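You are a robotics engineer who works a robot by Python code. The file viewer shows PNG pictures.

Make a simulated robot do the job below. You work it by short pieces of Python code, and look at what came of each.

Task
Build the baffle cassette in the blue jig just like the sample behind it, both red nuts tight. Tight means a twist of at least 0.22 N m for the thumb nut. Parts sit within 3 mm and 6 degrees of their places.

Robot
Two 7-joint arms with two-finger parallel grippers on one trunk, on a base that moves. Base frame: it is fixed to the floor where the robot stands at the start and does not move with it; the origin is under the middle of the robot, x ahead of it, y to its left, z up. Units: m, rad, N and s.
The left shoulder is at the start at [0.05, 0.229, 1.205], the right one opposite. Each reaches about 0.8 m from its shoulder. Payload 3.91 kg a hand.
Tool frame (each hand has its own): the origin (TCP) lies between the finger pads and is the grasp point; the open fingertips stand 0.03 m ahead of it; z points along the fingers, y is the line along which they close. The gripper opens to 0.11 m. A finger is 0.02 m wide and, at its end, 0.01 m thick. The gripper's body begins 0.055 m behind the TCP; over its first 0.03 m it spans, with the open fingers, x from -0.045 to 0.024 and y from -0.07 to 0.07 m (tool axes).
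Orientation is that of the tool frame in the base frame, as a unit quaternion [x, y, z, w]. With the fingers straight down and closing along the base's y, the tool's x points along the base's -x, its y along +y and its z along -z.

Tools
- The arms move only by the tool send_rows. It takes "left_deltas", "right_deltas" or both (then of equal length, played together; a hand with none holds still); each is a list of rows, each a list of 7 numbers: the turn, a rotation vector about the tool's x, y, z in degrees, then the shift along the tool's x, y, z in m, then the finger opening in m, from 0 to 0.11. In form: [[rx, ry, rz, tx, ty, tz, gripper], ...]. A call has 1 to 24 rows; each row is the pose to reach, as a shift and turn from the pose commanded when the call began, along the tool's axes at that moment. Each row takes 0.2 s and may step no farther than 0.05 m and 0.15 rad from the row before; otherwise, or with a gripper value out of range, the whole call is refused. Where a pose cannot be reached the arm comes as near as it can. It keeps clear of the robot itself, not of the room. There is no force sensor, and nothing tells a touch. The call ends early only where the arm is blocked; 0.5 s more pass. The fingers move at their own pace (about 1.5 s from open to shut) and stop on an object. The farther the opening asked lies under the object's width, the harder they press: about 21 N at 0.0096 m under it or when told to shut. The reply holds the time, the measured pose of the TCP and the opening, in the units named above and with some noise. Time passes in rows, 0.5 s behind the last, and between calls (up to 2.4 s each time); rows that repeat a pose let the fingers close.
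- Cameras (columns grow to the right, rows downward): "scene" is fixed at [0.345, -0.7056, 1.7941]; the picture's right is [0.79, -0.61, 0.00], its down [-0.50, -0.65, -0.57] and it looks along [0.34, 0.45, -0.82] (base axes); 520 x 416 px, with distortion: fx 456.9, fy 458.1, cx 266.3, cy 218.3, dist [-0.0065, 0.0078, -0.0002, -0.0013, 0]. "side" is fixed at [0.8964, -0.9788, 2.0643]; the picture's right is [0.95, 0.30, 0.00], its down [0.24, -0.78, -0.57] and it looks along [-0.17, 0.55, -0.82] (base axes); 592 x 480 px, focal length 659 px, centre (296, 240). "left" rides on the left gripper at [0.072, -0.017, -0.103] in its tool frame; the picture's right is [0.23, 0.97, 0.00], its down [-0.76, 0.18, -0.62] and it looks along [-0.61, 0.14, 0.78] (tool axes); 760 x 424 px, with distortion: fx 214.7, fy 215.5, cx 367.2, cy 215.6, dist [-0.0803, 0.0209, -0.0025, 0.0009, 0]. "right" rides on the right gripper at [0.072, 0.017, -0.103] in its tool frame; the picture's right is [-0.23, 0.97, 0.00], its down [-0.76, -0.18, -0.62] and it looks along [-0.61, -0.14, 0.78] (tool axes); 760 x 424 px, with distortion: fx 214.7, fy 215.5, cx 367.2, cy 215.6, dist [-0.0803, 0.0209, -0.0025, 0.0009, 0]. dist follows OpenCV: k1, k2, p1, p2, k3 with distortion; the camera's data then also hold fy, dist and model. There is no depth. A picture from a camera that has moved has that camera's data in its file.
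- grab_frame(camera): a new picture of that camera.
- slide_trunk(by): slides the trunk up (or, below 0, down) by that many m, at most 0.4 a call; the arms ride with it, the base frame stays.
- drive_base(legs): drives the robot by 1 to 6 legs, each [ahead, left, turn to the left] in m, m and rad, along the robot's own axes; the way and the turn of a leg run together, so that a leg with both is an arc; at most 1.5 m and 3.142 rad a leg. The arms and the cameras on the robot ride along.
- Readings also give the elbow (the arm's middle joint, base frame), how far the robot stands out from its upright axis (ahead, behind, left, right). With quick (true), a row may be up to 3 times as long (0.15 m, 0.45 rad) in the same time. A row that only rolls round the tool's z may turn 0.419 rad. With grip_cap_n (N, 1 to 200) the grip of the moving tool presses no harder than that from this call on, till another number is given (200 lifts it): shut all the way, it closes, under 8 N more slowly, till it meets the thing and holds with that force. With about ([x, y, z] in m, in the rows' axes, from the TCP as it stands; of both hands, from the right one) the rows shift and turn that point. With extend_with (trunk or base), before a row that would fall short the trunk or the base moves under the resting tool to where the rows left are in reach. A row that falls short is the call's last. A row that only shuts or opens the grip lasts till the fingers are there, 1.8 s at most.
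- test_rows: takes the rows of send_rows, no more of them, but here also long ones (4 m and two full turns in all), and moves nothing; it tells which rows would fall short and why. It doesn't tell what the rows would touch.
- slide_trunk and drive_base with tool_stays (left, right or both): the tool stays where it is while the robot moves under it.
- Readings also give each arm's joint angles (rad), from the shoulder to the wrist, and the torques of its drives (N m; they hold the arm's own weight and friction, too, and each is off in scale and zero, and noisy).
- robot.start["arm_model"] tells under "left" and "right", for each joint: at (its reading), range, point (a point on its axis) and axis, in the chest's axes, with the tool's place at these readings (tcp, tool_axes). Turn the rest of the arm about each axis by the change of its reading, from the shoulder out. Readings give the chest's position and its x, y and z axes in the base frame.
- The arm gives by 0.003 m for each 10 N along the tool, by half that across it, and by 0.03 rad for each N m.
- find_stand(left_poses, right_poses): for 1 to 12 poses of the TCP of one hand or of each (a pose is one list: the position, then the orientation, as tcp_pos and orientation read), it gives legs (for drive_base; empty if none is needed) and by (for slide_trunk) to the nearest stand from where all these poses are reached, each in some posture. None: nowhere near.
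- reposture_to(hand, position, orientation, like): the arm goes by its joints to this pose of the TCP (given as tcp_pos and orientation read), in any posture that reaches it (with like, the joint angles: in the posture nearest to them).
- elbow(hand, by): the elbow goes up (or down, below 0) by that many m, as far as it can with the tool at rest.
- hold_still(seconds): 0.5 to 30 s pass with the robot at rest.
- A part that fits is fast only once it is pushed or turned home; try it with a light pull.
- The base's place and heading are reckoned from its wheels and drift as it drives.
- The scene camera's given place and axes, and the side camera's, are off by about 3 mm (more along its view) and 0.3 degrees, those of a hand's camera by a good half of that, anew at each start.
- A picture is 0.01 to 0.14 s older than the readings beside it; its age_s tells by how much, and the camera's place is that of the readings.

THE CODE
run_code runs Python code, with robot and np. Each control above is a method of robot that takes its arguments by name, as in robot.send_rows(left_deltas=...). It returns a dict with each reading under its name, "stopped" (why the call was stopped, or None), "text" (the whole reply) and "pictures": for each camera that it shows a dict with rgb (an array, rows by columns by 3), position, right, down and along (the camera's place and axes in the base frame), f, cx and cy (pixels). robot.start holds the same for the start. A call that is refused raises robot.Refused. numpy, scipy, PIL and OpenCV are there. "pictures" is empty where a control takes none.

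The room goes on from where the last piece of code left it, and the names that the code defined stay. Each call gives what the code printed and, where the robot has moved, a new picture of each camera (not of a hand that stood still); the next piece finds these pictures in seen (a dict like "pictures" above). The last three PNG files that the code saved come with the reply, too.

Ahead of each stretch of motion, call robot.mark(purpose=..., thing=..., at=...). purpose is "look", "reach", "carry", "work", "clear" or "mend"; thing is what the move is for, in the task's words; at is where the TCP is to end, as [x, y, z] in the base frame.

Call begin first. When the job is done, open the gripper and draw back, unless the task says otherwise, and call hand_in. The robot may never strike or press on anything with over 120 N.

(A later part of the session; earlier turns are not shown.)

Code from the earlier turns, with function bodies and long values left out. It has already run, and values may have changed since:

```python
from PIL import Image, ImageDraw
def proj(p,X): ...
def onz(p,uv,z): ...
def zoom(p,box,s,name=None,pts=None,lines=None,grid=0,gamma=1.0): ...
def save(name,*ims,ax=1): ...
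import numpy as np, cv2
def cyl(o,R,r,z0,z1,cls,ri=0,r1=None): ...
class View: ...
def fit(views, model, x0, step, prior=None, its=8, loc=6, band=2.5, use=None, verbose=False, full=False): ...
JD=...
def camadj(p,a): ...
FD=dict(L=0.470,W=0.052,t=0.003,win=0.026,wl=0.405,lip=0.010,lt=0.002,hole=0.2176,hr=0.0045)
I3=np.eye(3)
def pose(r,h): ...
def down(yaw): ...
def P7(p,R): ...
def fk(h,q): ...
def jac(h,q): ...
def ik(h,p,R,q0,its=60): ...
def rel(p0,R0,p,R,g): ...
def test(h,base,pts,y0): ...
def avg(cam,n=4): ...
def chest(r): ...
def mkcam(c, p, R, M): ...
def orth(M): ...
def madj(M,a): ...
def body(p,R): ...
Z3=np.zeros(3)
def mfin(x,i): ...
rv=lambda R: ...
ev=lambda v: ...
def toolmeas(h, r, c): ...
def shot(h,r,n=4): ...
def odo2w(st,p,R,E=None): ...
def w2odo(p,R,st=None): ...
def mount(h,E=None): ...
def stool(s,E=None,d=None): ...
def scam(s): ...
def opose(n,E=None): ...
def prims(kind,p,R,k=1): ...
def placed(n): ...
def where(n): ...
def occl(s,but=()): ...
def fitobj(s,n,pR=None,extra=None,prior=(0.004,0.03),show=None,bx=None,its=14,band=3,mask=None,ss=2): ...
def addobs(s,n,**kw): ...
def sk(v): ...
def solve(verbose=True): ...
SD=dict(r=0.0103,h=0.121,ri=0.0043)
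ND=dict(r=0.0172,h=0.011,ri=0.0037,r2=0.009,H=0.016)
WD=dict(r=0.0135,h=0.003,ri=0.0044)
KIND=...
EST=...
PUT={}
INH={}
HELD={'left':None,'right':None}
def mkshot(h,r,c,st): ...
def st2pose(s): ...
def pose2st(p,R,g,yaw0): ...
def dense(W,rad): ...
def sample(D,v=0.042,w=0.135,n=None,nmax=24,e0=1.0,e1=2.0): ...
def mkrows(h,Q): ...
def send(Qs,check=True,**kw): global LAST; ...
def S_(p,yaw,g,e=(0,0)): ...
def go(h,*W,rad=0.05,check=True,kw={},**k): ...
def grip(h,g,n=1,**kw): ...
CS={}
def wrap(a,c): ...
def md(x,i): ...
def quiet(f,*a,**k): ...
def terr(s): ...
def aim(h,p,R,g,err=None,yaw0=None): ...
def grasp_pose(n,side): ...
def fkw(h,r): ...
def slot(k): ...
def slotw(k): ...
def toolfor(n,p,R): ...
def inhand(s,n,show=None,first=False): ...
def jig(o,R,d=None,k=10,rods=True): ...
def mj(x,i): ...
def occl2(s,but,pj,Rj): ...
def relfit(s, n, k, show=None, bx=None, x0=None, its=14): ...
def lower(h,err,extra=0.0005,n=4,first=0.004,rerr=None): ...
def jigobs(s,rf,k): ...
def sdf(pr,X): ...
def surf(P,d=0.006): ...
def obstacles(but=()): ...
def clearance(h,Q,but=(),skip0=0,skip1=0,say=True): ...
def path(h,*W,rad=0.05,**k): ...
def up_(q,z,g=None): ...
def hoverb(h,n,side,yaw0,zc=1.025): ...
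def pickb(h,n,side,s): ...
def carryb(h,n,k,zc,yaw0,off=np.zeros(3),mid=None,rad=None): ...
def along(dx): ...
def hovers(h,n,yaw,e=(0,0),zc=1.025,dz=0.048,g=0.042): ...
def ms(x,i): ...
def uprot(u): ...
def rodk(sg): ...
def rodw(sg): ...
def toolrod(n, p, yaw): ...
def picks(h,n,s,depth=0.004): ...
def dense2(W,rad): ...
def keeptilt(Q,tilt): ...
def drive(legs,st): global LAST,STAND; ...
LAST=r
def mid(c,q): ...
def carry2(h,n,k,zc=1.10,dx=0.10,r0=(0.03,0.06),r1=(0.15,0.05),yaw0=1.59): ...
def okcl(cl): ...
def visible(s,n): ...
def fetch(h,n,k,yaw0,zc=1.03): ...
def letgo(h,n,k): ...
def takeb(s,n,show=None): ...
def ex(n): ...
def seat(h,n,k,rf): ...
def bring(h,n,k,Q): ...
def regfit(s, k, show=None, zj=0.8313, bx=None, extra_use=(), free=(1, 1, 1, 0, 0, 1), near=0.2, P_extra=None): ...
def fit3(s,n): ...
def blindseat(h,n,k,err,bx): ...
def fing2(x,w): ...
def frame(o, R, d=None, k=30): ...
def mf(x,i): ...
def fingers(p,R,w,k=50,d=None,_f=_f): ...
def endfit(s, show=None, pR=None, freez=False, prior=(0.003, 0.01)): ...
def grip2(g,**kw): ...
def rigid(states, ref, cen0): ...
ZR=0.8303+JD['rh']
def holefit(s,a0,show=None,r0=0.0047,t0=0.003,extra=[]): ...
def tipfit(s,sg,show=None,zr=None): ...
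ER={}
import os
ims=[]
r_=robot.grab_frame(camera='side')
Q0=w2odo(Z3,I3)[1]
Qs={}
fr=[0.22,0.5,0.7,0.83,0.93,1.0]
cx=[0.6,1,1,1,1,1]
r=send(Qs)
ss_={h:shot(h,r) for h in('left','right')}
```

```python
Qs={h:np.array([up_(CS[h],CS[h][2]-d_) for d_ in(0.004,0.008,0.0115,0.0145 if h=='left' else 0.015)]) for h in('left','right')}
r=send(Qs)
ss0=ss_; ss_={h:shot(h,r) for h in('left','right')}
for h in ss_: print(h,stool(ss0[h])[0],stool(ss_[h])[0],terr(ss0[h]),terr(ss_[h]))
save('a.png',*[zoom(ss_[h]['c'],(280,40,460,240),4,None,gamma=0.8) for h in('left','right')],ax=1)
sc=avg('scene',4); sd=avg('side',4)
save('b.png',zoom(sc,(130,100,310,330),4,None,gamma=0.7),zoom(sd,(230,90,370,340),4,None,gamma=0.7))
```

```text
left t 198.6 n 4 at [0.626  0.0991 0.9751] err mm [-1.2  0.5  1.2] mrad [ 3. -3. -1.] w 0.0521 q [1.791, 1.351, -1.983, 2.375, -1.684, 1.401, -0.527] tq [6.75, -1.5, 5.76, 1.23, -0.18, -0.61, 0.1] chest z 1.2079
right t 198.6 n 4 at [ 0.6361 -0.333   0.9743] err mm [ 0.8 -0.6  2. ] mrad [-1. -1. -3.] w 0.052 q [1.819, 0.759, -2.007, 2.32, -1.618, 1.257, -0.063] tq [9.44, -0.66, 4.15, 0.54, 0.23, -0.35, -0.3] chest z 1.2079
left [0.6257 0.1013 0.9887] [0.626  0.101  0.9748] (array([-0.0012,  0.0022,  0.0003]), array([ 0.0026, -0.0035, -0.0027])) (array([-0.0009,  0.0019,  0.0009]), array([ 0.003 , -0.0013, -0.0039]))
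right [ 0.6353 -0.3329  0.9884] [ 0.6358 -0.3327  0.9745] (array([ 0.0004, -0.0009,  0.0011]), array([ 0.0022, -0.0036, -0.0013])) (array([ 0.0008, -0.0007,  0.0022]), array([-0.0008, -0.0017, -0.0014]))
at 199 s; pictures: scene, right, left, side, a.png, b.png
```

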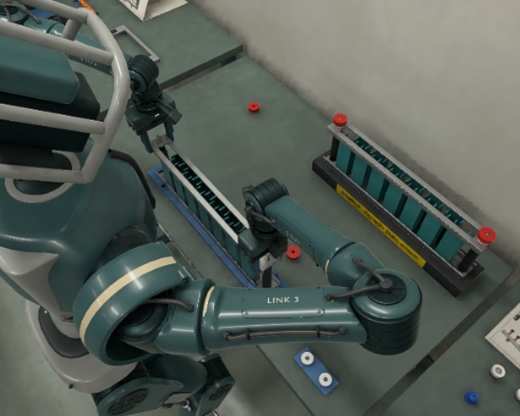

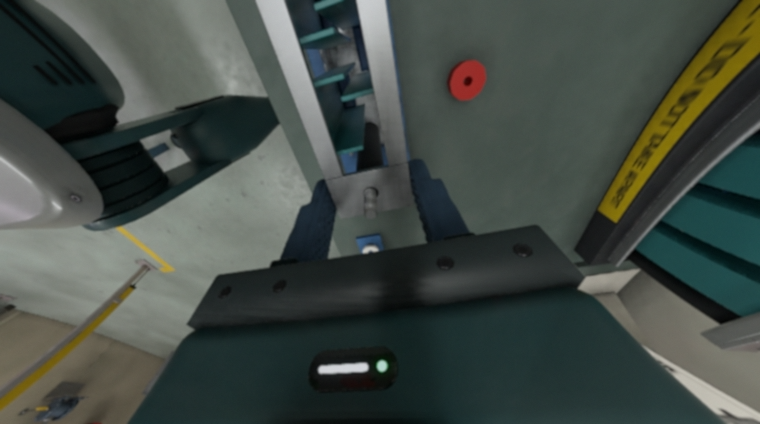

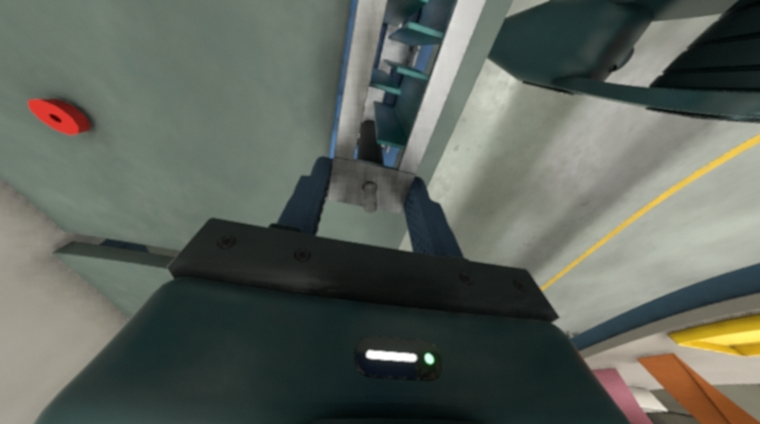

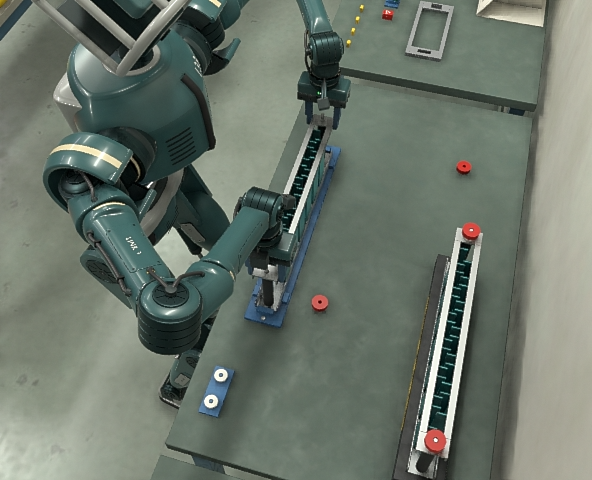

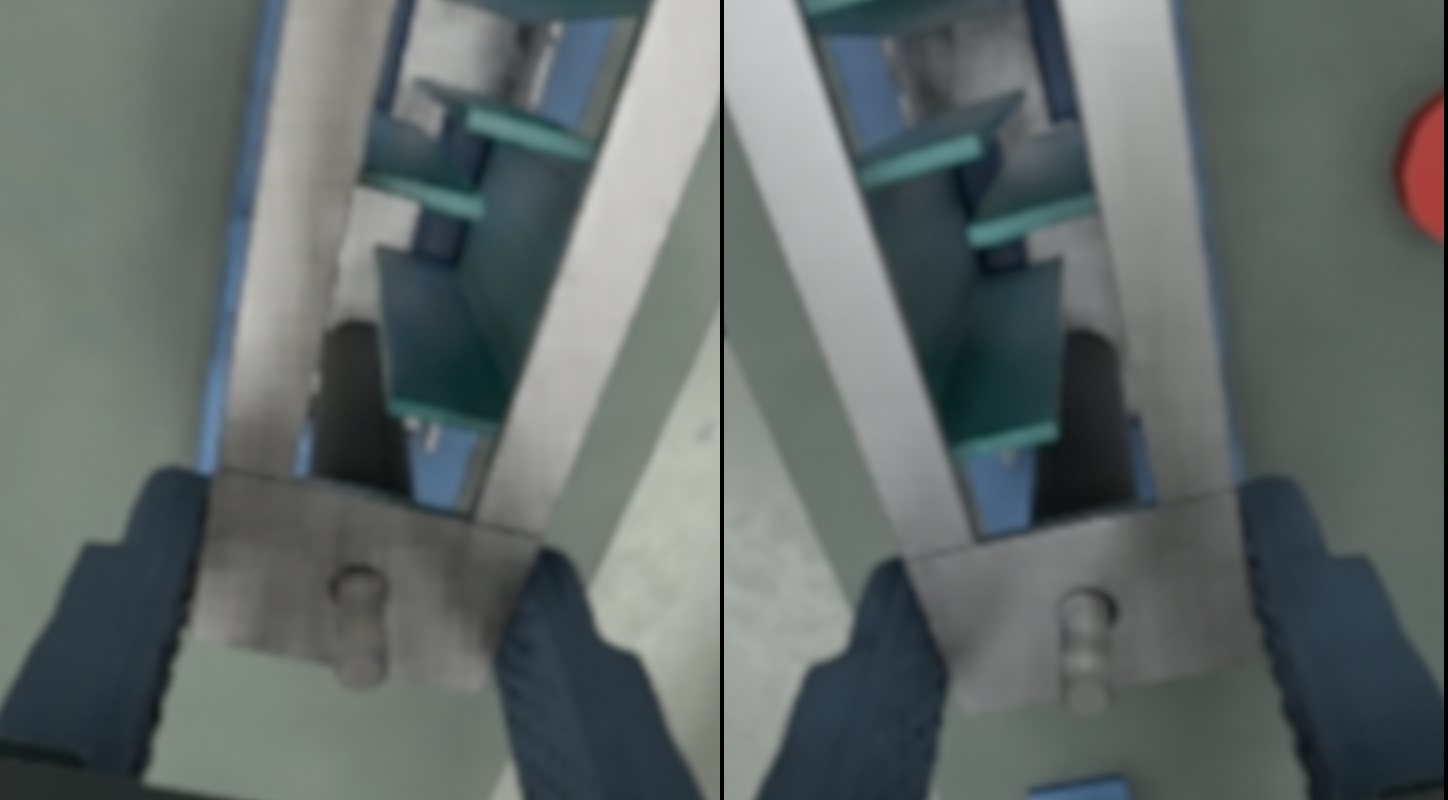

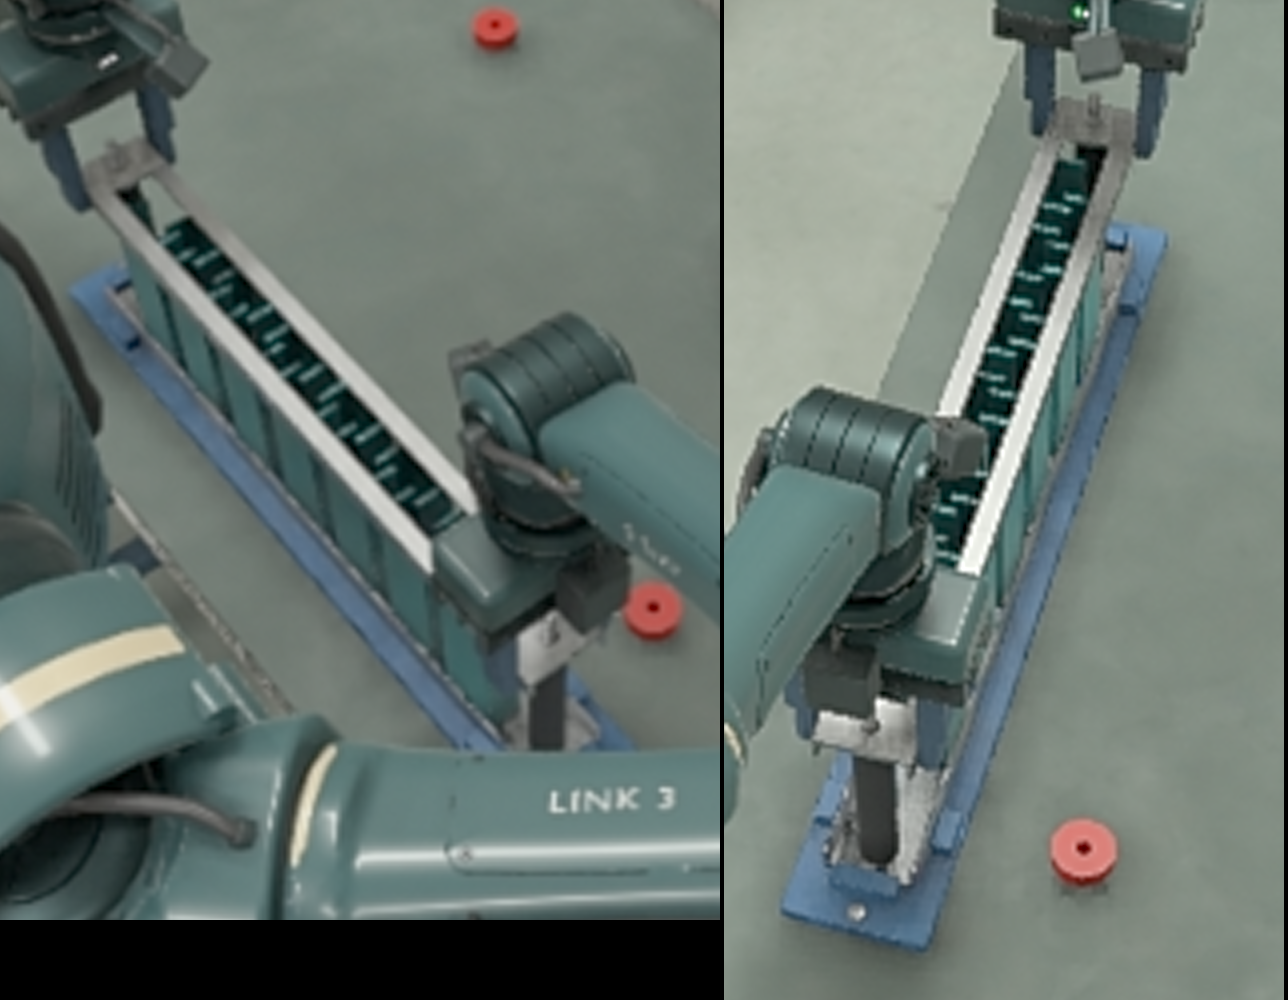

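```python
print(KIND.keys()); print({k:EST['o'][k] for k in EST['o'] if KIND[k] in('nut','washer')},EST['z'],WD,ND)
HELD['right']=None; HELD['left']=None; PUT['frame']=(np.array([0,0,0.1242]),I3); WD['h']=0.005
pw=opose('w1')[0]; print(pw)
c_=CS['right'].copy(); c_[6]=0.066
qh=aim('right',pw+[0,0,0.026+0.035],down(1.594),0.046)
sv=CS['right'].copy(); CS['right']=c_
w1_=c_.copy(); w1_[1]-=0.03; w1_[2]+=0.022
w2_=qh.copy(); w2_[2]=0.985; w2_[1]+=0.01; w2_[6]=0.05
QR=path('right',w1_,w2_,qh,rad=[0.025,0.06],e1=2.5); clearance('right',QR); CS['right']=sv
print(np.round(QR,3))
cl=CS['left'].copy(); cl[6]=0.066
zl=np.interp(np.arange(len(QR)),[-1,0,1,2,3,4],[0,0.008,0.026,0.046,0.06,0.065]); QL=np.array([up_(cl,cl[2]+z_) for z_ in zl])
print(robot.test_rows(left_deltas=mkrows('left',QL),right_deltas=mkrows('right',QR))['text'])
```

```text
dict_keys(['jig', 'A', 'B', 'C', 'D', 'E', 'F', 'G', 'H', 'I', 'J', 'K', 'L', 'M', 'frame', 'sp1', 'sp2', 'nutR', 'nutL', 'w1', 'w2'])
{'nutR': array([ 0.739 , -0.3022, -0.    ]), 'nutL': array([0.97  , 0.1708, 0.    ]), 'w1': array([ 0.5986, -0.5202, -0.    ]), 'w2': array([ 0.5997, -0.5763, -0.    ])} {'table': np.float64(0.8159572342580343), 'jig': np.float64(0.8310291576913331), 'frame': np.float64(0.8319610794545029), 'nut': np.float64(0.8342498562369913), 'washer': np.float64(0.8358099534990701)} {'r': 0.0135, 'h': 0.003, 'ri': 0.0044} {'r': 0.0172, 'h': 0.011, 'ri': 0.0037, 'r2': 0.009, 'H': 0.016}
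[ 0.5986 -0.5202  0.8358]
  clearance [('frame', 4.0, 1.75), ('I', 18.9, 0.0), ('sp1', 22.1, 1.25), ('rods', 29.2, 1.25), ('w1', 30.5, 8.0)] rows 8
[[ 0.635 -0.35   0.984  1.597  0.     0.     0.066]
 [ 0.629 -0.389  0.993  1.596  0.     0.     0.063]
 [ 0.619 -0.429  0.99   1.596  0.     0.     0.059]
 [ 0.609 -0.469  0.986  1.595  0.     0.     0.054]
 [ 0.602 -0.503  0.965  1.594  0.     0.     0.05 ]
 [ 0.599 -0.517  0.929  1.594  0.     0.     0.047]
 [ 0.599 -0.52   0.905  1.594  0.     0.     0.046]
 [ 0.599 -0.521  0.897  1.594  0.     0.     0.046]]
every row is in reach
at 199 s; pictures: scene, side
```

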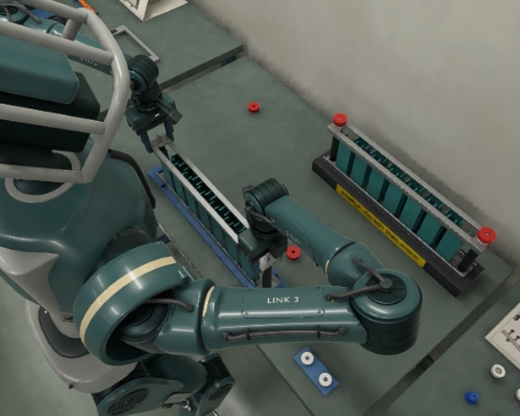

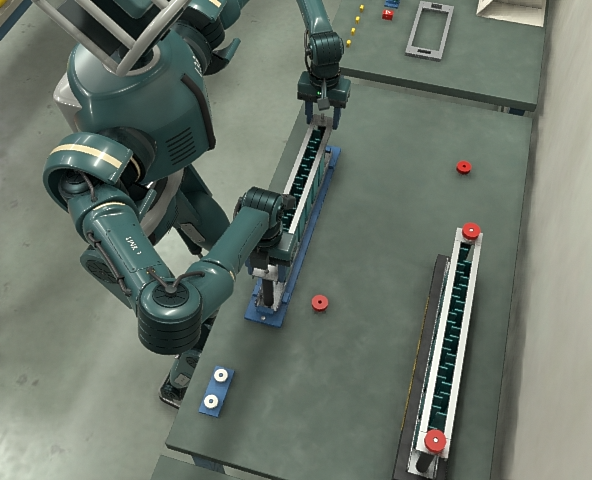

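```python
robot.mark(purpose='clear',thing='top frame',at=[0.635,-0.332,0.974])
r=grip2(0.070)
assert r['left_gripper_width']>0.064 and r['right_gripper_width']>0.064
w1_=CS['right'].copy(); w1_[1]-=0.04; w1_[2]+=0.028; w1_[0]+=0.0008
w2_[2]=0.99
QR=path('right',w1_,w2_,qh,rad=[0.02,0.06],e1=2.5); clearance('right',QR)
zl=np.interp(np.arange(len(QR)),[-1,0,1,2,3,4],[0,0.008,0.026,0.046,0.06,0.065]); QL=np.array([up_(CS['left'],CS['left'][2]+z_) for z_ in zl])
robot.mark(purpose='reach',thing='washer',at=[0.599,-0.52,0.862])
r=send({'left':QL,'right':QR})
s=shot('right',r); sL=shot('left',r); sh=[]
addobs(s,'w1',show=sh); addobs(s,'w2',show=sh)
save('a.png',zoom(s['c'],(310,100,440,240),6,None,gamma=0.8),zoom(sL['c'],(280,20,460,220),4,None,gamma=0.8))
save('b.png',*[v_.show(6) for v_ in sh],ax=0)
```

```text
left t 199.1 n 1 at [0.626  0.1007 0.9745] err mm [-1.2  2.1  0.6] mrad [ 3. -3. -1.] w 0.0699 q [1.787, 1.351, -1.983, 2.374, -1.688, 1.4, -0.527] tq [6.54, -0.62, 4.8, 1.03, -0.12, -0.04, 0.06] chest z 1.2078
right t 199.1 n 1 at [ 0.6356 -0.3315  0.9726] err mm [0.3 0.9 0.3] mrad [ 0. -3. -3.] w 0.0699 q [1.813, 0.757, -2.009, 2.318, -1.625, 1.255, -0.059] tq [10.08, -1.28, 4.54, 0.26, 0.07, -0.04, -0.26] chest z 1.2078
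  clearance [('frame', 8.1, 0.0), ('I', 20.2, 0.0), ('sp1', 24.1, 0.5), ('w1', 30.5, 9.0), ('rods', 31.2, 0.5)] rows 9
left t 201.3 n 9 at [0.625  0.0991 1.0392] err mm [-2.2  0.5  0.3] mrad [ 3. -3. -1.] w 0.0699 q [1.908, 1.367, -1.841, 2.386, -1.484, 1.566, -0.541] tq [6.27, -2.39, 5.05, -0.42, -0.12, 0.03, 0.04] chest z 1.2078
right t 201.3 n 9 at [ 0.5996 -0.5202  0.8966] err mm [ 0.5  0.4 -0.2] mrad [ 1. -1.  2.] w 0.0459 q [1.688, 1.504, -2.192, 2.328, -1.927, 1.206, -0.703] tq [5.28, -1.29, 4.01, 2.1, -0.05, -0.08, -0.16] chest z 1.2078
  w1 d(mm) [ 0.1 -0.3 -0.7] rot [ 0.009 -0.006 -0.001] rms 3.4 945
  w2 d(mm) [0.3 0.1 0.4] rot [ 0.009 -0.007 -0.002] rms 3.2 770
at 201 s; pictures: scene, right, left, side, a.png, b.png
```

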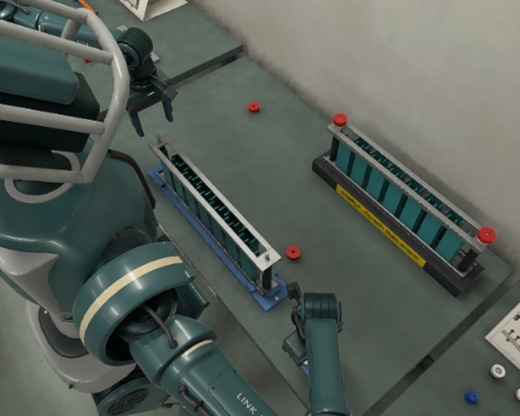

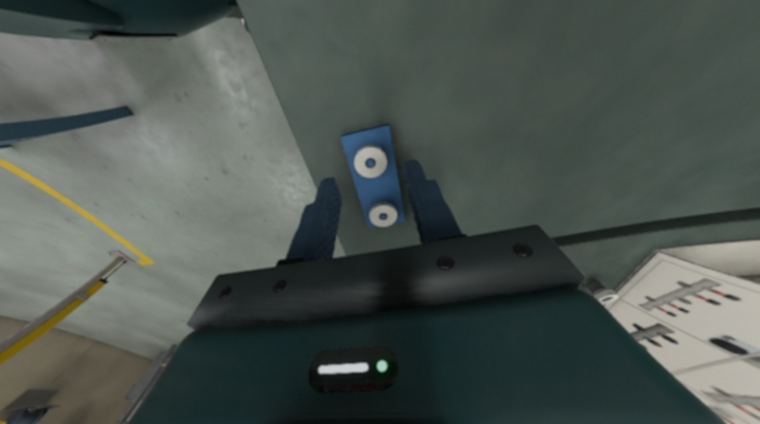

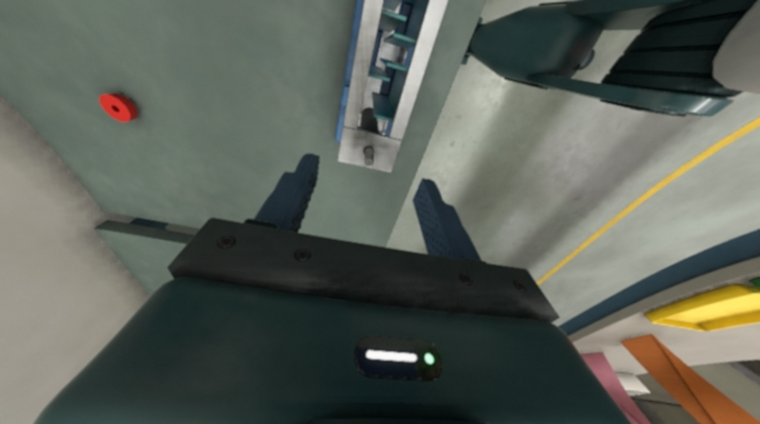

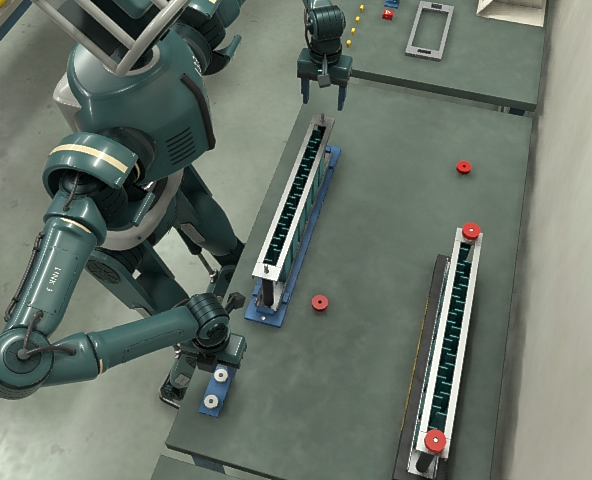

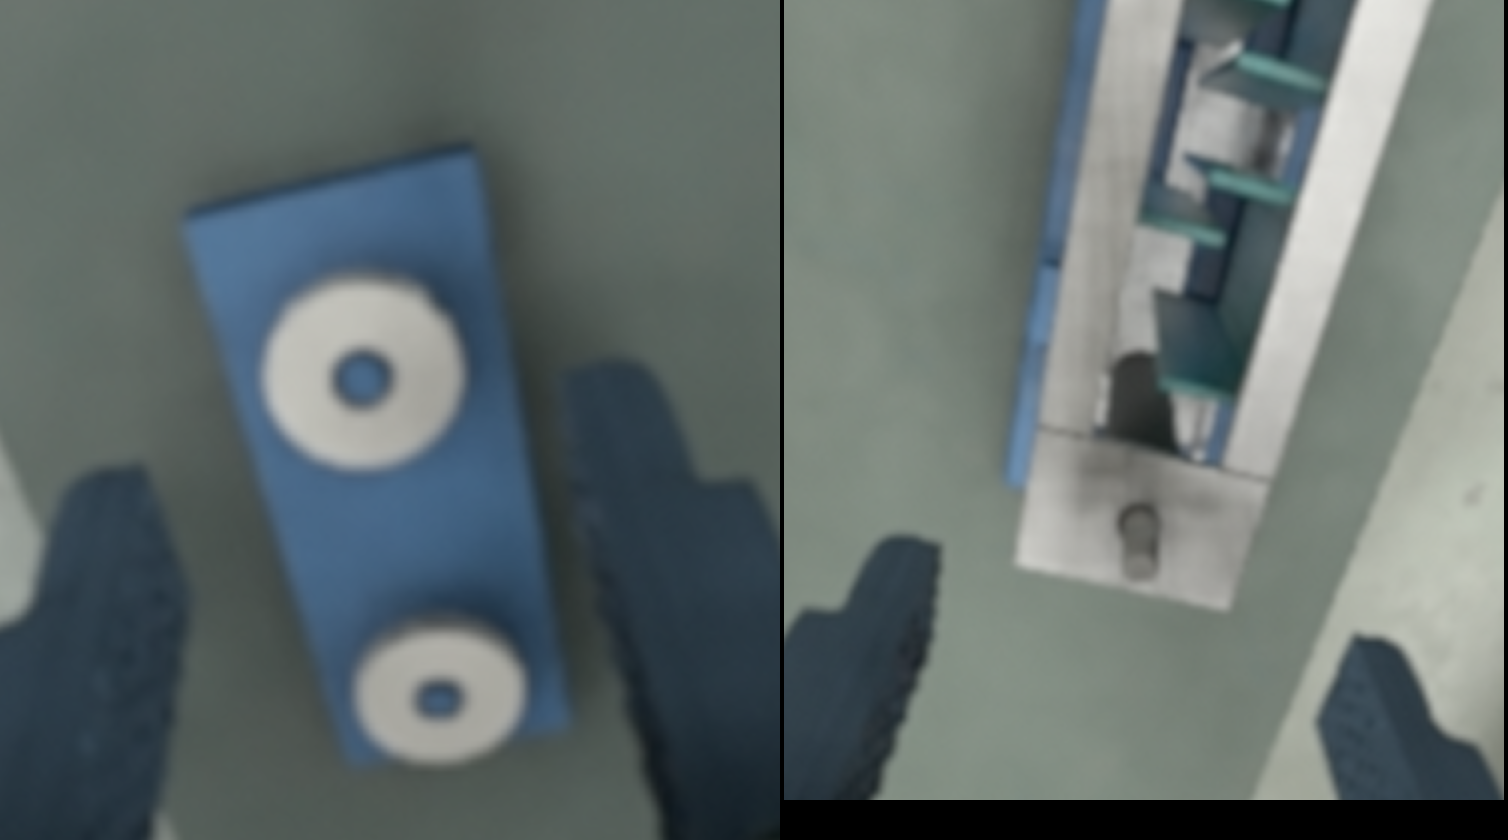

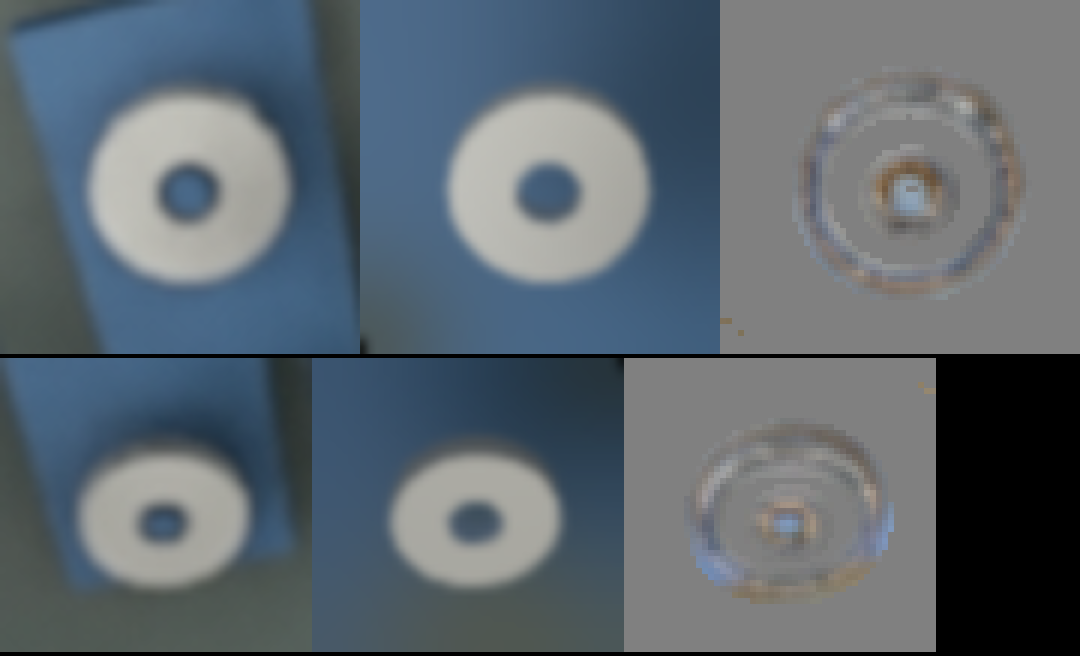

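```python
pw=s['obs']['w1']['world'][0].copy(); 
# keep the washer's height, slide along the line of sight
cam=scam(s); los=pw-cam['position']; pw=pw+los*(0.8356-pw[2])/los[2]; print(pw)
e_=terr(s); print(e_)
q_=aim('right',pw+[0,0,0.0250],down(1.594),0.036,err=(e_[0],e_[1]*0))
Q=path('right',q_,v=0.02,e0=0.6,e1=1.5); print(np.round(Q,4))
r=send({'right':Q})
r=grip('right',0.019)
s1=shot('right',r); sh=[]
a_,b_=inhand(s1,'w1',show=sh,first=True)
save('a.png',zoom(s1['c'],(320,130,430,240),7,None,gamma=0.8)); save('b.png',sh[0].show(6))
```

```text
[ 0.5987 -0.5203  0.8356]
(array([ 0.0007, -0.0011,  0.001 ]), array([-0.0003, -0.    ,  0.0029]))
[[ 0.5988 -0.5203  0.8833  1.5942  0.      0.      0.0424]
 [ 0.5986 -0.5198  0.8658  1.5942  0.      0.      0.0377]
 [ 0.5985 -0.5196  0.8596  1.5942  0.      0.      0.036 ]]
right t 202.9 n 3 at [ 0.5977 -0.5196  0.8594] err mm [-0.8  0.  -0.2] mrad [-1.  1. -1.] w 0.0409 q [1.562, 1.442, -2.196, 2.271, -2.012, 1.103, -0.653] tq [5.31, 0.43, 3.63, 2.41, -0.06, -0.18, -0.28] chest z 1.205
right t 203.4 n 1 at [ 0.5978 -0.5196  0.8593] err mm [-0.7  0.  -0.3] mrad [-1. -1.  1.] w 0.0254 q [1.562, 1.442, -2.196, 2.272, -2.014, 1.101, -0.653] tq [5.4, 0.43, 3.68, 2.59, 0.15, -0.01, -0.25] chest z 1.205
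  in hand w1 [-1.2 -1.  26.5] up [ 0.0159 -0.0221 -0.9996] n [-0.029  0.999 -0.023] rms 4.6 moved [-0.7 -0.9 -2. ]
at 203 s; pictures: scene, right, side, a.png, b.png
```

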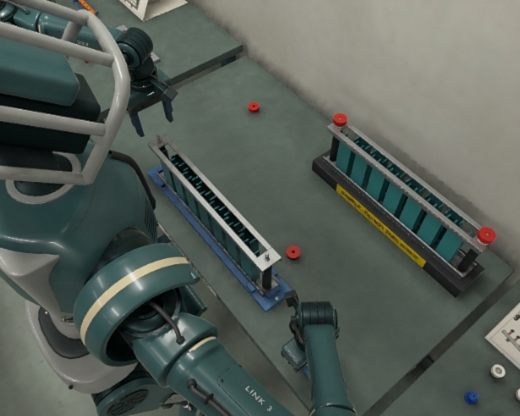

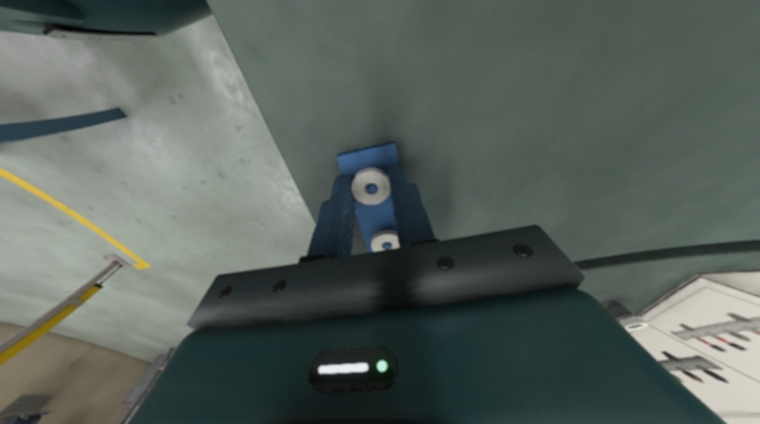

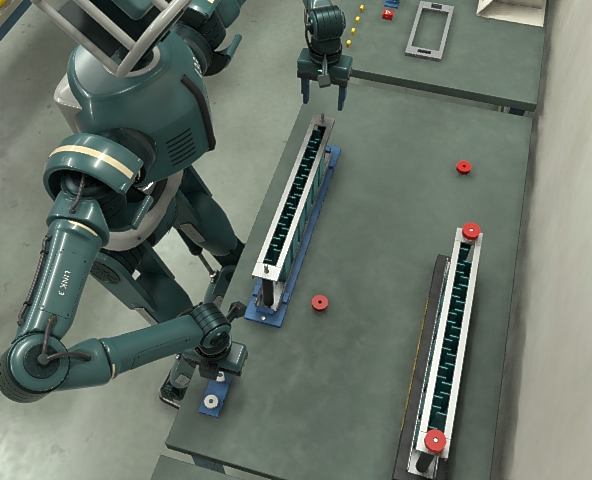

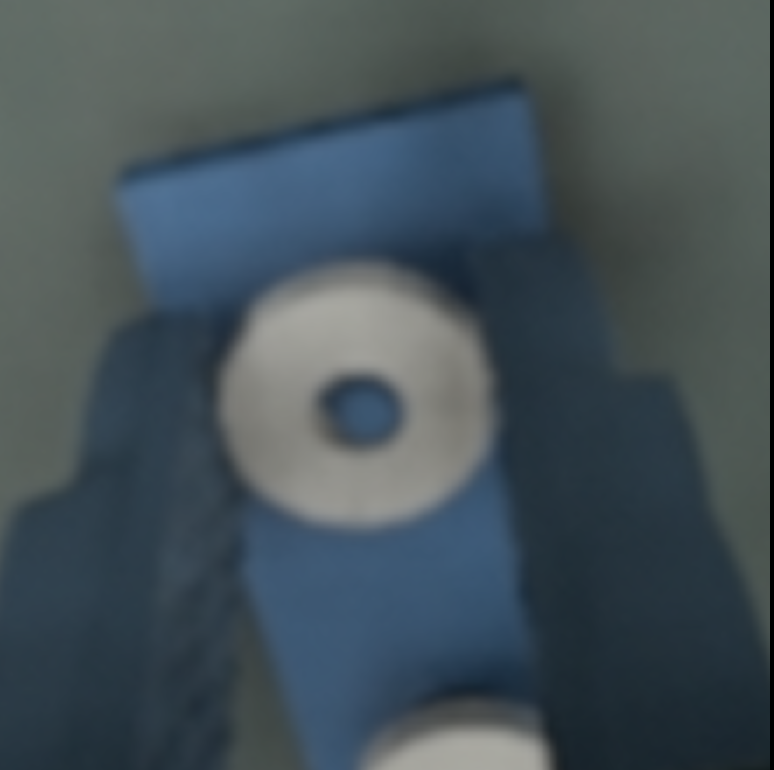

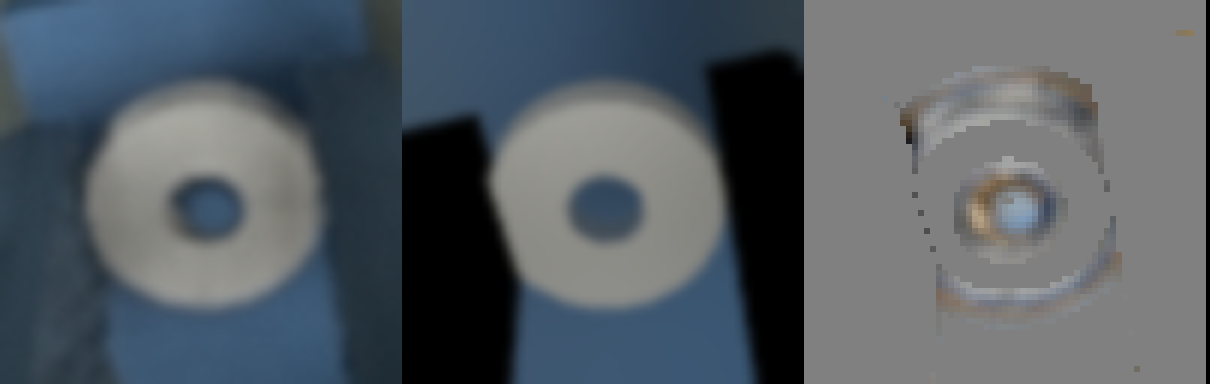

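```python
def onlos(s,a,z):
    # slide an in-hand point along the camera's line of sight to tool height z
    c0=mount(s['h'])[0]; d=a-c0; return a+d*(z-a[2])/d[2]
print(stool(s1)[0])
zin=stool(s1)[0][2]-0.8357
FLIP=np.diag([1.,-1,-1])
INH['w1']=(onlos(s1,a_,zin),FLIP); HELD['right']='w1'; print(INH['w1'][0])
pr=np.r_[rodw(-1)[:2],ZR]
p_,R_=toolrod('w1',pr+[0,0,0.031],1.594); qh=aim('right',p_,R_,0.019,err=(np.array([0.0003,-0.0009,0.0008]),Z3))
c_=CS['right']
Q=path('right',up_(c_,1.035),up_(qh,1.04),qh,rad=[(0.12,0.09),(0.04,0.008)],e0=2.0,e1=2.5); clearance('right',Q); print(np.round(Q,3))
robot.mark(purpose='carry',thing='washer',at=[0.634,-0.334,0.987])
r=send({'right':Q})
s=shot('right',r); sh=[]
a_,b_=inhand(s,'w1',show=sh)
save('a.png',zoom(s['c'],(320,110,430,230),7,None,gamma=0.8,pts=[pr,np.r_[pr[:2],0.9545]])); save('b.png',sh[0].show(6))
```

```text
[ 0.5988 -0.5198  0.8603]
[-0.0001 -0.0008  0.0246]
  clearance [('table', 11.5, 0.0), ('rods', 22.8, 11.0), ('w2', 30.0, 0.0), ('frame', 44.7, 11.0), ('sp1', 47.5, 11.0)] rows 11
[[ 0.598 -0.52   0.869  1.594  0.     0.     0.019]
 [ 0.598 -0.52   0.898  1.594  0.     0.     0.019]
 [ 0.599 -0.519  0.935  1.594  0.     0.     0.019]
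 [ 0.6   -0.513  0.972  1.594  0.     0.     0.019]
 [ 0.603 -0.497  1.006  1.594  0.     0.     0.019]
 [ 0.609 -0.469  1.029  1.594  0.     0.     0.019]
 [ 0.616 -0.433  1.037  1.594  0.     0.     0.019]
 [ 0.623 -0.396  1.038  1.594  0.     0.     0.019]
 [ 0.63  -0.361  1.039  1.594  0.     0.     0.019]
 [ 0.634 -0.339  1.037  1.594  0.     0.     0.019]
 [ 0.635 -0.334  1.032  1.594  0.     0.     0.019]]
right t 206.0 n 11 at [ 0.6343 -0.3345  1.0324] err mm [-0.9 -0.7  0.4] mrad [ 1.  1. -1.] w 0.0253 q [1.801, 0.82, -1.754, 2.332, -1.464, 1.454, -0.099] tq [10.15, -1.04, 4.84, -0.49, 0.12, -0.11, -0.16] chest z 1.2066
  in hand w1 [ 0.4 -0.7 23.8] up [-0.0167  0.0135 -0.9998] n [ 1.     0.001 -0.017] rms 4.2 moved [0.  0.5 0.8]
at 206 s; pictures: scene, right, side, a.png, b.png
```

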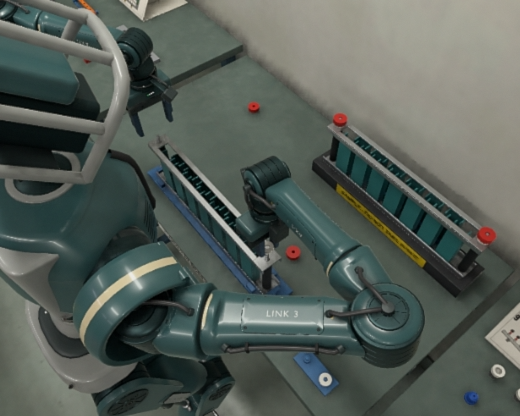

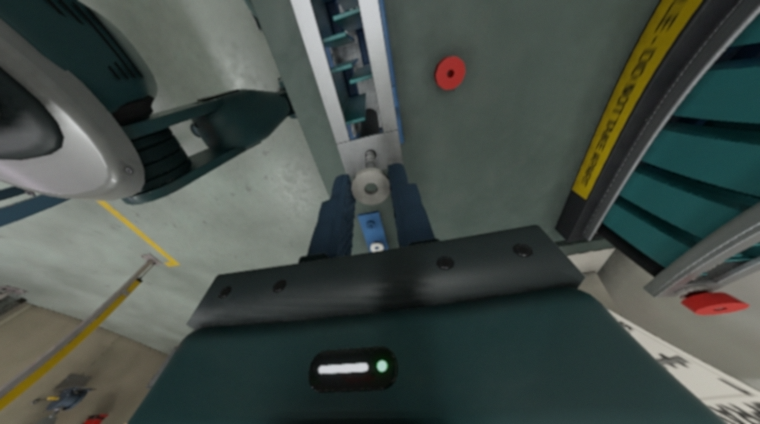

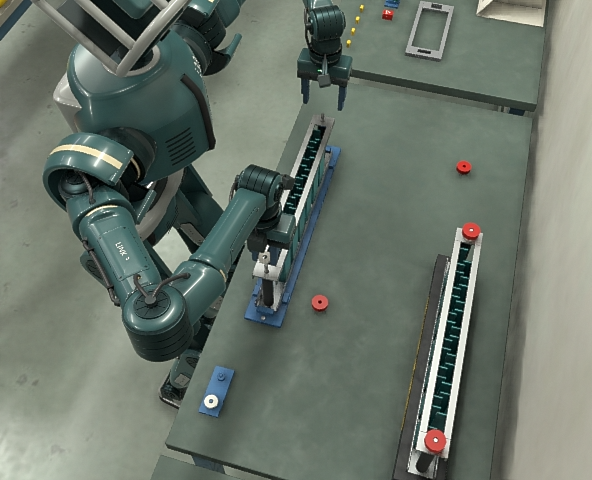

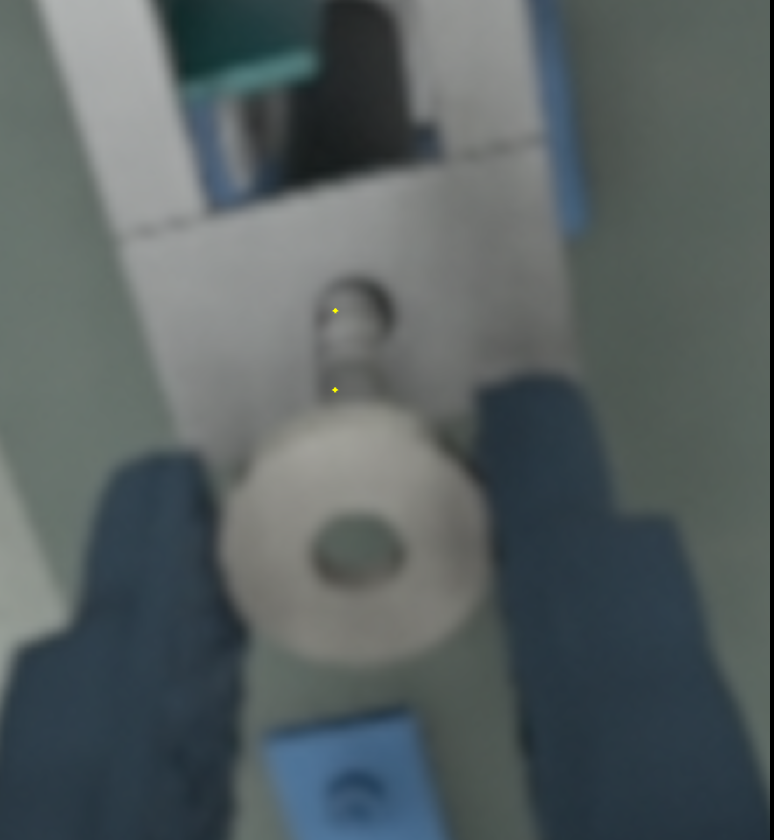

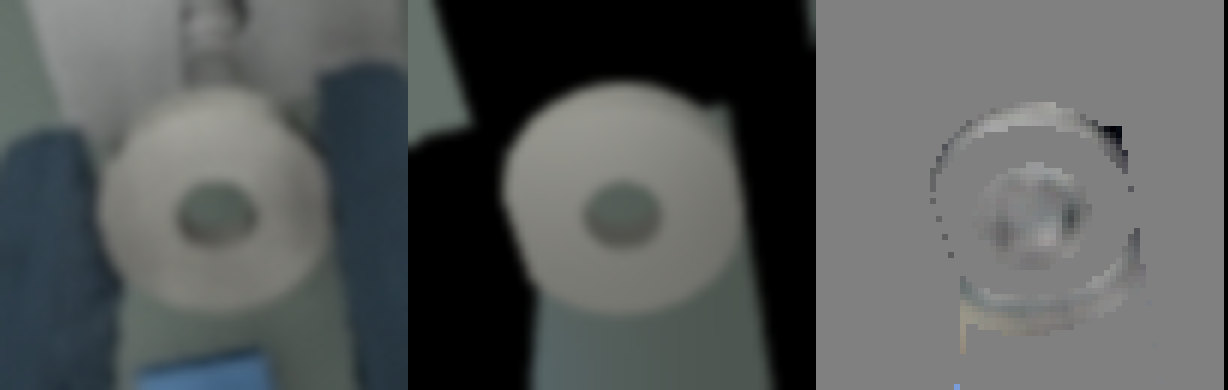

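```python
def enh(im,lo=1,hi=99):
    a,b=np.percentile(im,[lo,hi]); return np.clip((im.astype(np.float32)-a)/(b-a)*255,0,255).astype(np.uint8)
ZF=0.9545
def rodfit(s,sg,show=None,p0=None,extra=None,hole=True):
    cam=scam(s); p,R=stool(s); pr=np.r_[rodw(sg)[:2],0] if p0 is None else np.r_[p0[:2],0]
    oc=[]
    n=s['held']
    if n: oc=prims(KIND[n],p+R@INH[n][0],R@INH[n][1],-1)
    oc+=fingers(p,R,s['w'],k=-1)
    def mod(x,i):
        a=pr+[x[0],x[1],0]; b=pr+[x[2],x[3],0]
        return [cyl(b,I3,0.04,ZF-0.003,ZF,[1,1,2],0.0047),cyl(b,I3,0.01,ZF-0.02,ZF-0.0031,[2,2,2]),cyl(a,I3,x[4],ZF-0.01,ZR-0.006,[3,3,3]),cyl(a,I3,0.003,ZR-0.006,ZR,[4,5,5])]+oc
    u=proj(cam,[pr+[0,0,ZF],pr+[0,0,ZR]]); v=View(cam,(u[:,0].min()-12,u[0,1]-11,u[:,0].max()+13,u[1,1]+9),5,0.9)
    x,sd_,rms=fit([v],mod,[0,0,0,0,.0034],[.0002]*5,[.003,.003,.003,.003,.0003],its=25,loc=4,band=3)
    if show is not None: show.append(v)
    return pr[:2]+x[:2],pr[:2]+x[2:4],x,rms
sh=[]
for s_,sg in((ss_['right'],-1),(s,-1),(ss_['left'],1),(sL,1)):
    s2=dict(s_); s2['held']=s_['held'] if s_ is s else None
    a,b,x,rms=rodfit(s2,sg,sh); print(sg,a,b,np.round(x*1000,2),'rod-hole',np.round((a-b)*1000,2),rms)
save('a.png',*[np.concatenate([enh(v_.show(9)[:,:2*9*v_.img.shape[1]])],1) for v_ in sh],ax=1)
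p,R=stool(s); print('washer',p+R@onlos(s,a_,0.0246))
```

```text
-1 [ 0.6332 -0.3344] [ 0.6353 -0.3328] [-1.19 -0.03  0.99  1.61  3.26] rod-hole [-2.18 -1.64] [4.98]
-1 [ 0.6333 -0.3332] [ 0.6346 -0.3328] [-1.07  1.23  0.29  1.59  2.71] rod-hole [-1.36 -0.37] [4.63]
1 [0.6251 0.1019] [0.6257 0.1   ] [-0.02  1.5   0.52 -0.34  4.75] rod-hole [-0.55  1.84] [4.24]
1 [0.624  0.1015] [0.6245 0.1006] [-1.15  1.16 -0.68  0.28  4.08] rod-hole [-0.47  0.88] [6.11]
washer [ 0.6337 -0.3345  1.0077]
at 206 s; pictures: a.png
```

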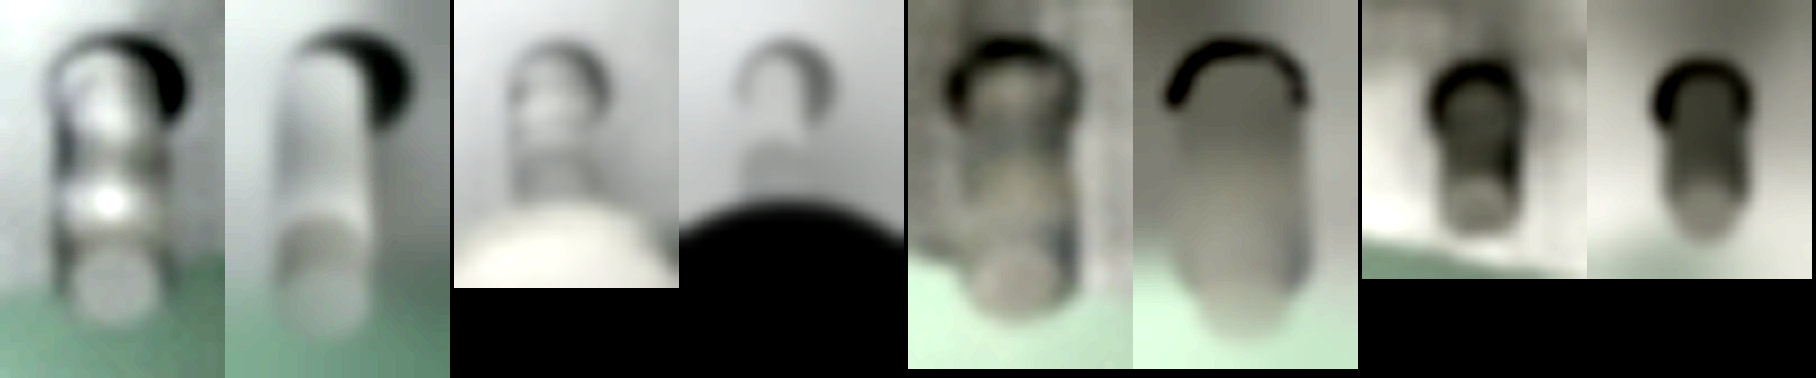

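```python
def descend(h,err,drops,cx=(0.7,1)):
    e=w2odo(Z3,I3)[1]@np.r_[err[:2],0]; Q=[]
    for i,d_ in enumerate(drops):
        q_=CS[h].copy(); q_[:2]-=(cx[i] if i<len(cx) else 1)*e[:2]; q_[2]-=d_; Q.append(q_)
    return np.array(Q)
r=send({'right':descend('right',np.array([0.0,-0.0013]),[0.010,0.019,0.025,0.031,0.039,0.0445])})
s=shot('right',r); print(stool(s)[0]); sh=[]
a_,b_=inhand(s,'w1',show=sh)
save('a.png',zoom(s['c'],(320,130,430,240),7,None,gamma=0.8))
```

```text
right t 207.5 n 6 at [ 0.6347 -0.332   0.9873] err mm [-0.5  0.5 -0.2] mrad [ 1.  1. -1.] w 0.0253 q [1.717, 0.798, -1.845, 2.325, -1.611, 1.379, -0.075] tq [9.55, -0.98, 4.06, 0.54, 0.1, -0.06, -0.15] chest z 1.209
[ 0.6343 -0.3324  0.9886]
  in hand w1 [ 1.2 -1.  23. ] up [ 0.0014  0.0026 -1.    ] n [1.    0.    0.001] rms 4.2 moved [-0.3  1.2  1.7]
at 207 s; pictures: scene, right, side, a.png
```

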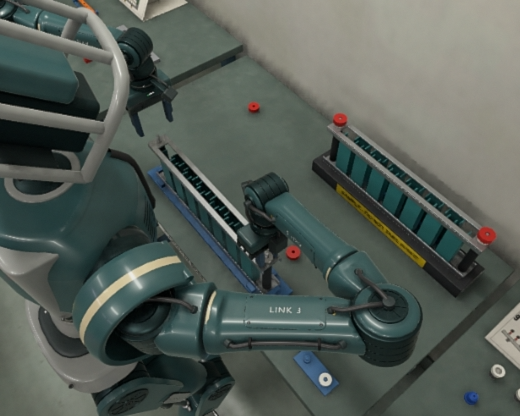

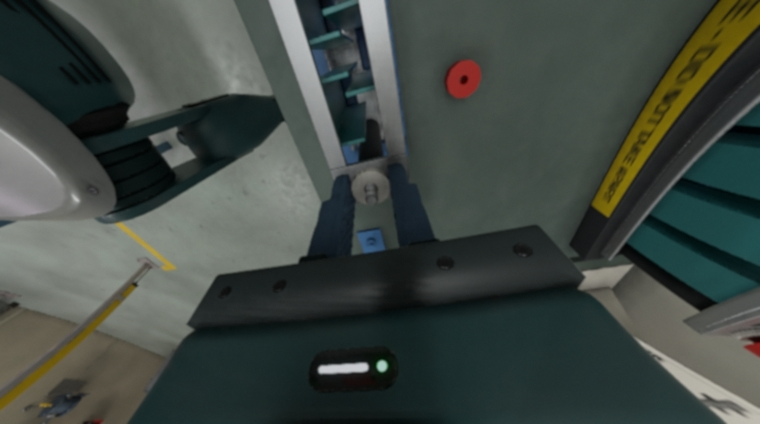

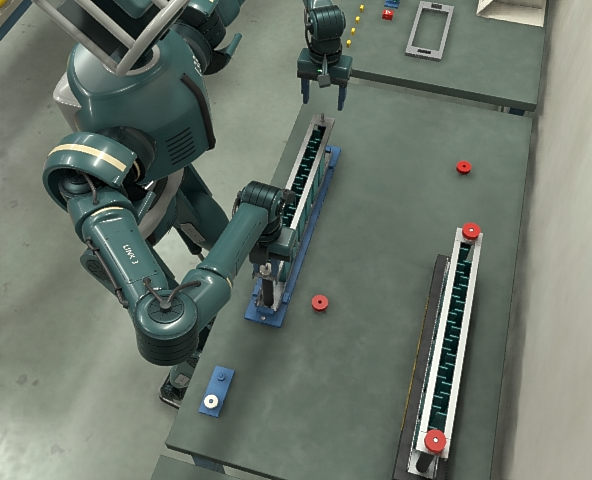

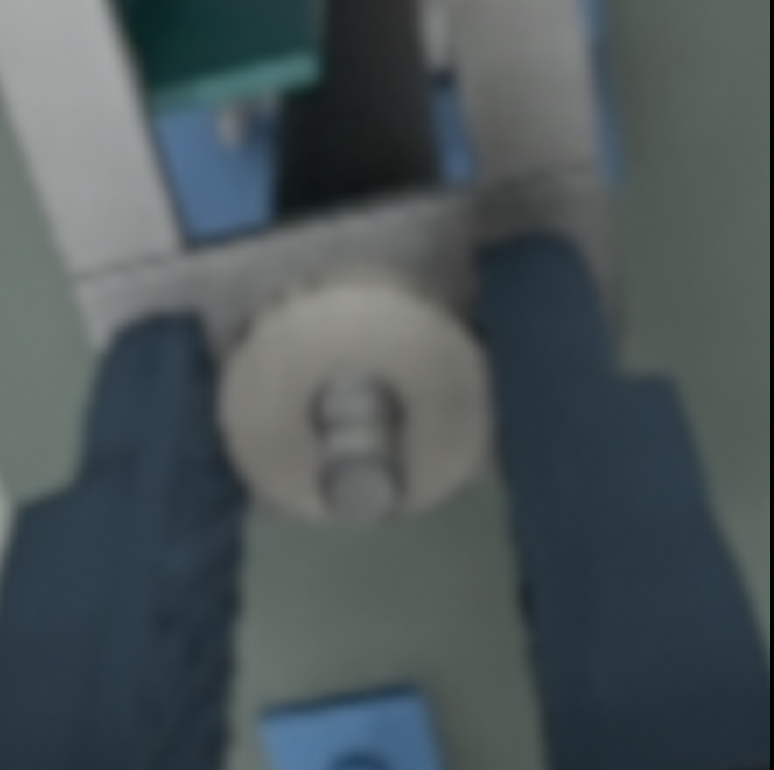

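```python
cam=scam(s); print('tip',onz(cam,(371.0,200.3),ZR),'bore',[onz(cam,(370.6,188.1),stool(s)[0][2]-z_) for z_ in(.023,.0246,.0265)])
sW1=s
robot.mark(purpose='clear',thing='washer',at=[0.634,-0.334,0.988])
r=grip('right',0.042); HELD['right']=None; PUT['w1']=(np.array([0,-JD['rod'],0.1242+0.005]),I3)
s=shot('right',r); save('a.png',zoom(sW1['c'],(330,150,410,220),8,None,gamma=0.8),zoom(s['c'],(330,150,410,220),8,None,gamma=0.8))
pw=np.array([0.6000,-0.5762,0.8357])
qh=aim('right',pw+[0,0,0.025+0.03],down(1.594),0.040,err=(np.array([0.0003,-0.0005,0.0008]),Z3))
w1_=CS['right'].copy(); w1_[1]-=0.04; w1_[2]+=0.02; w1_[0]+=0.0008
w2_=qh.copy(); w2_[2]=0.99; w2_[1]+=0.015
Q=path('right',w1_,w2_,qh,rad=[0.02,0.07],e1=2.5); clearance('right',Q)
robot.mark(purpose='reach',thing='second washer',at=[0.600,-0.576,0.861])
r=send({'right':Q})
s=shot('right',r); sh=[]
addobs(s,'w2',show=sh); save('b.png',sh[0].show(6))
```

```text
tip [ 0.6337 -0.3329  0.9772] bore [array([ 0.6339, -0.3311,  0.9656]), array([ 0.6337, -0.3321,  0.964 ]), array([ 0.6335, -0.3332,  0.9621])]
right t 208.0 n 1 at [ 0.6334 -0.3328  0.988 ] err mm [-1.8 -0.3  0.5] mrad [ 1.  1. -1.] w 0.0423 q [1.717, 0.801, -1.845, 2.33, -1.611, 1.379, -0.073] tq [9.61, 0.07, 4.55, 0.51, 0.05, -0.1, -0.26] chest z 1.2089
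  clearance [('frame', 0.2, 0.0), ('w1', 7.3, 0.5), ('sp1', 10.9, 0.0), ('I', 15.6, 0.0), ('rods', 17.3, 0.5)] rows 10
right t 210.5 n 10 at [ 0.6003 -0.5771  0.8911] err mm [ 0.1 -1.   1.2] mrad [4. 1. 2.] w 0.0404 q [1.532, 1.644, -2.009, 2.227, -1.869, 1.196, -0.955] tq [4.01, 1.04, 4.39, 1.89, -0.07, -0.15, -0.18] chest z 1.2033
  w2 d(mm) [ 0.4 -1.7 -1.7] rot [ 0.001 -0.012  0.   ] rms 4.4 978
at 210 s; pictures: scene, right, side, a.png, b.png
```

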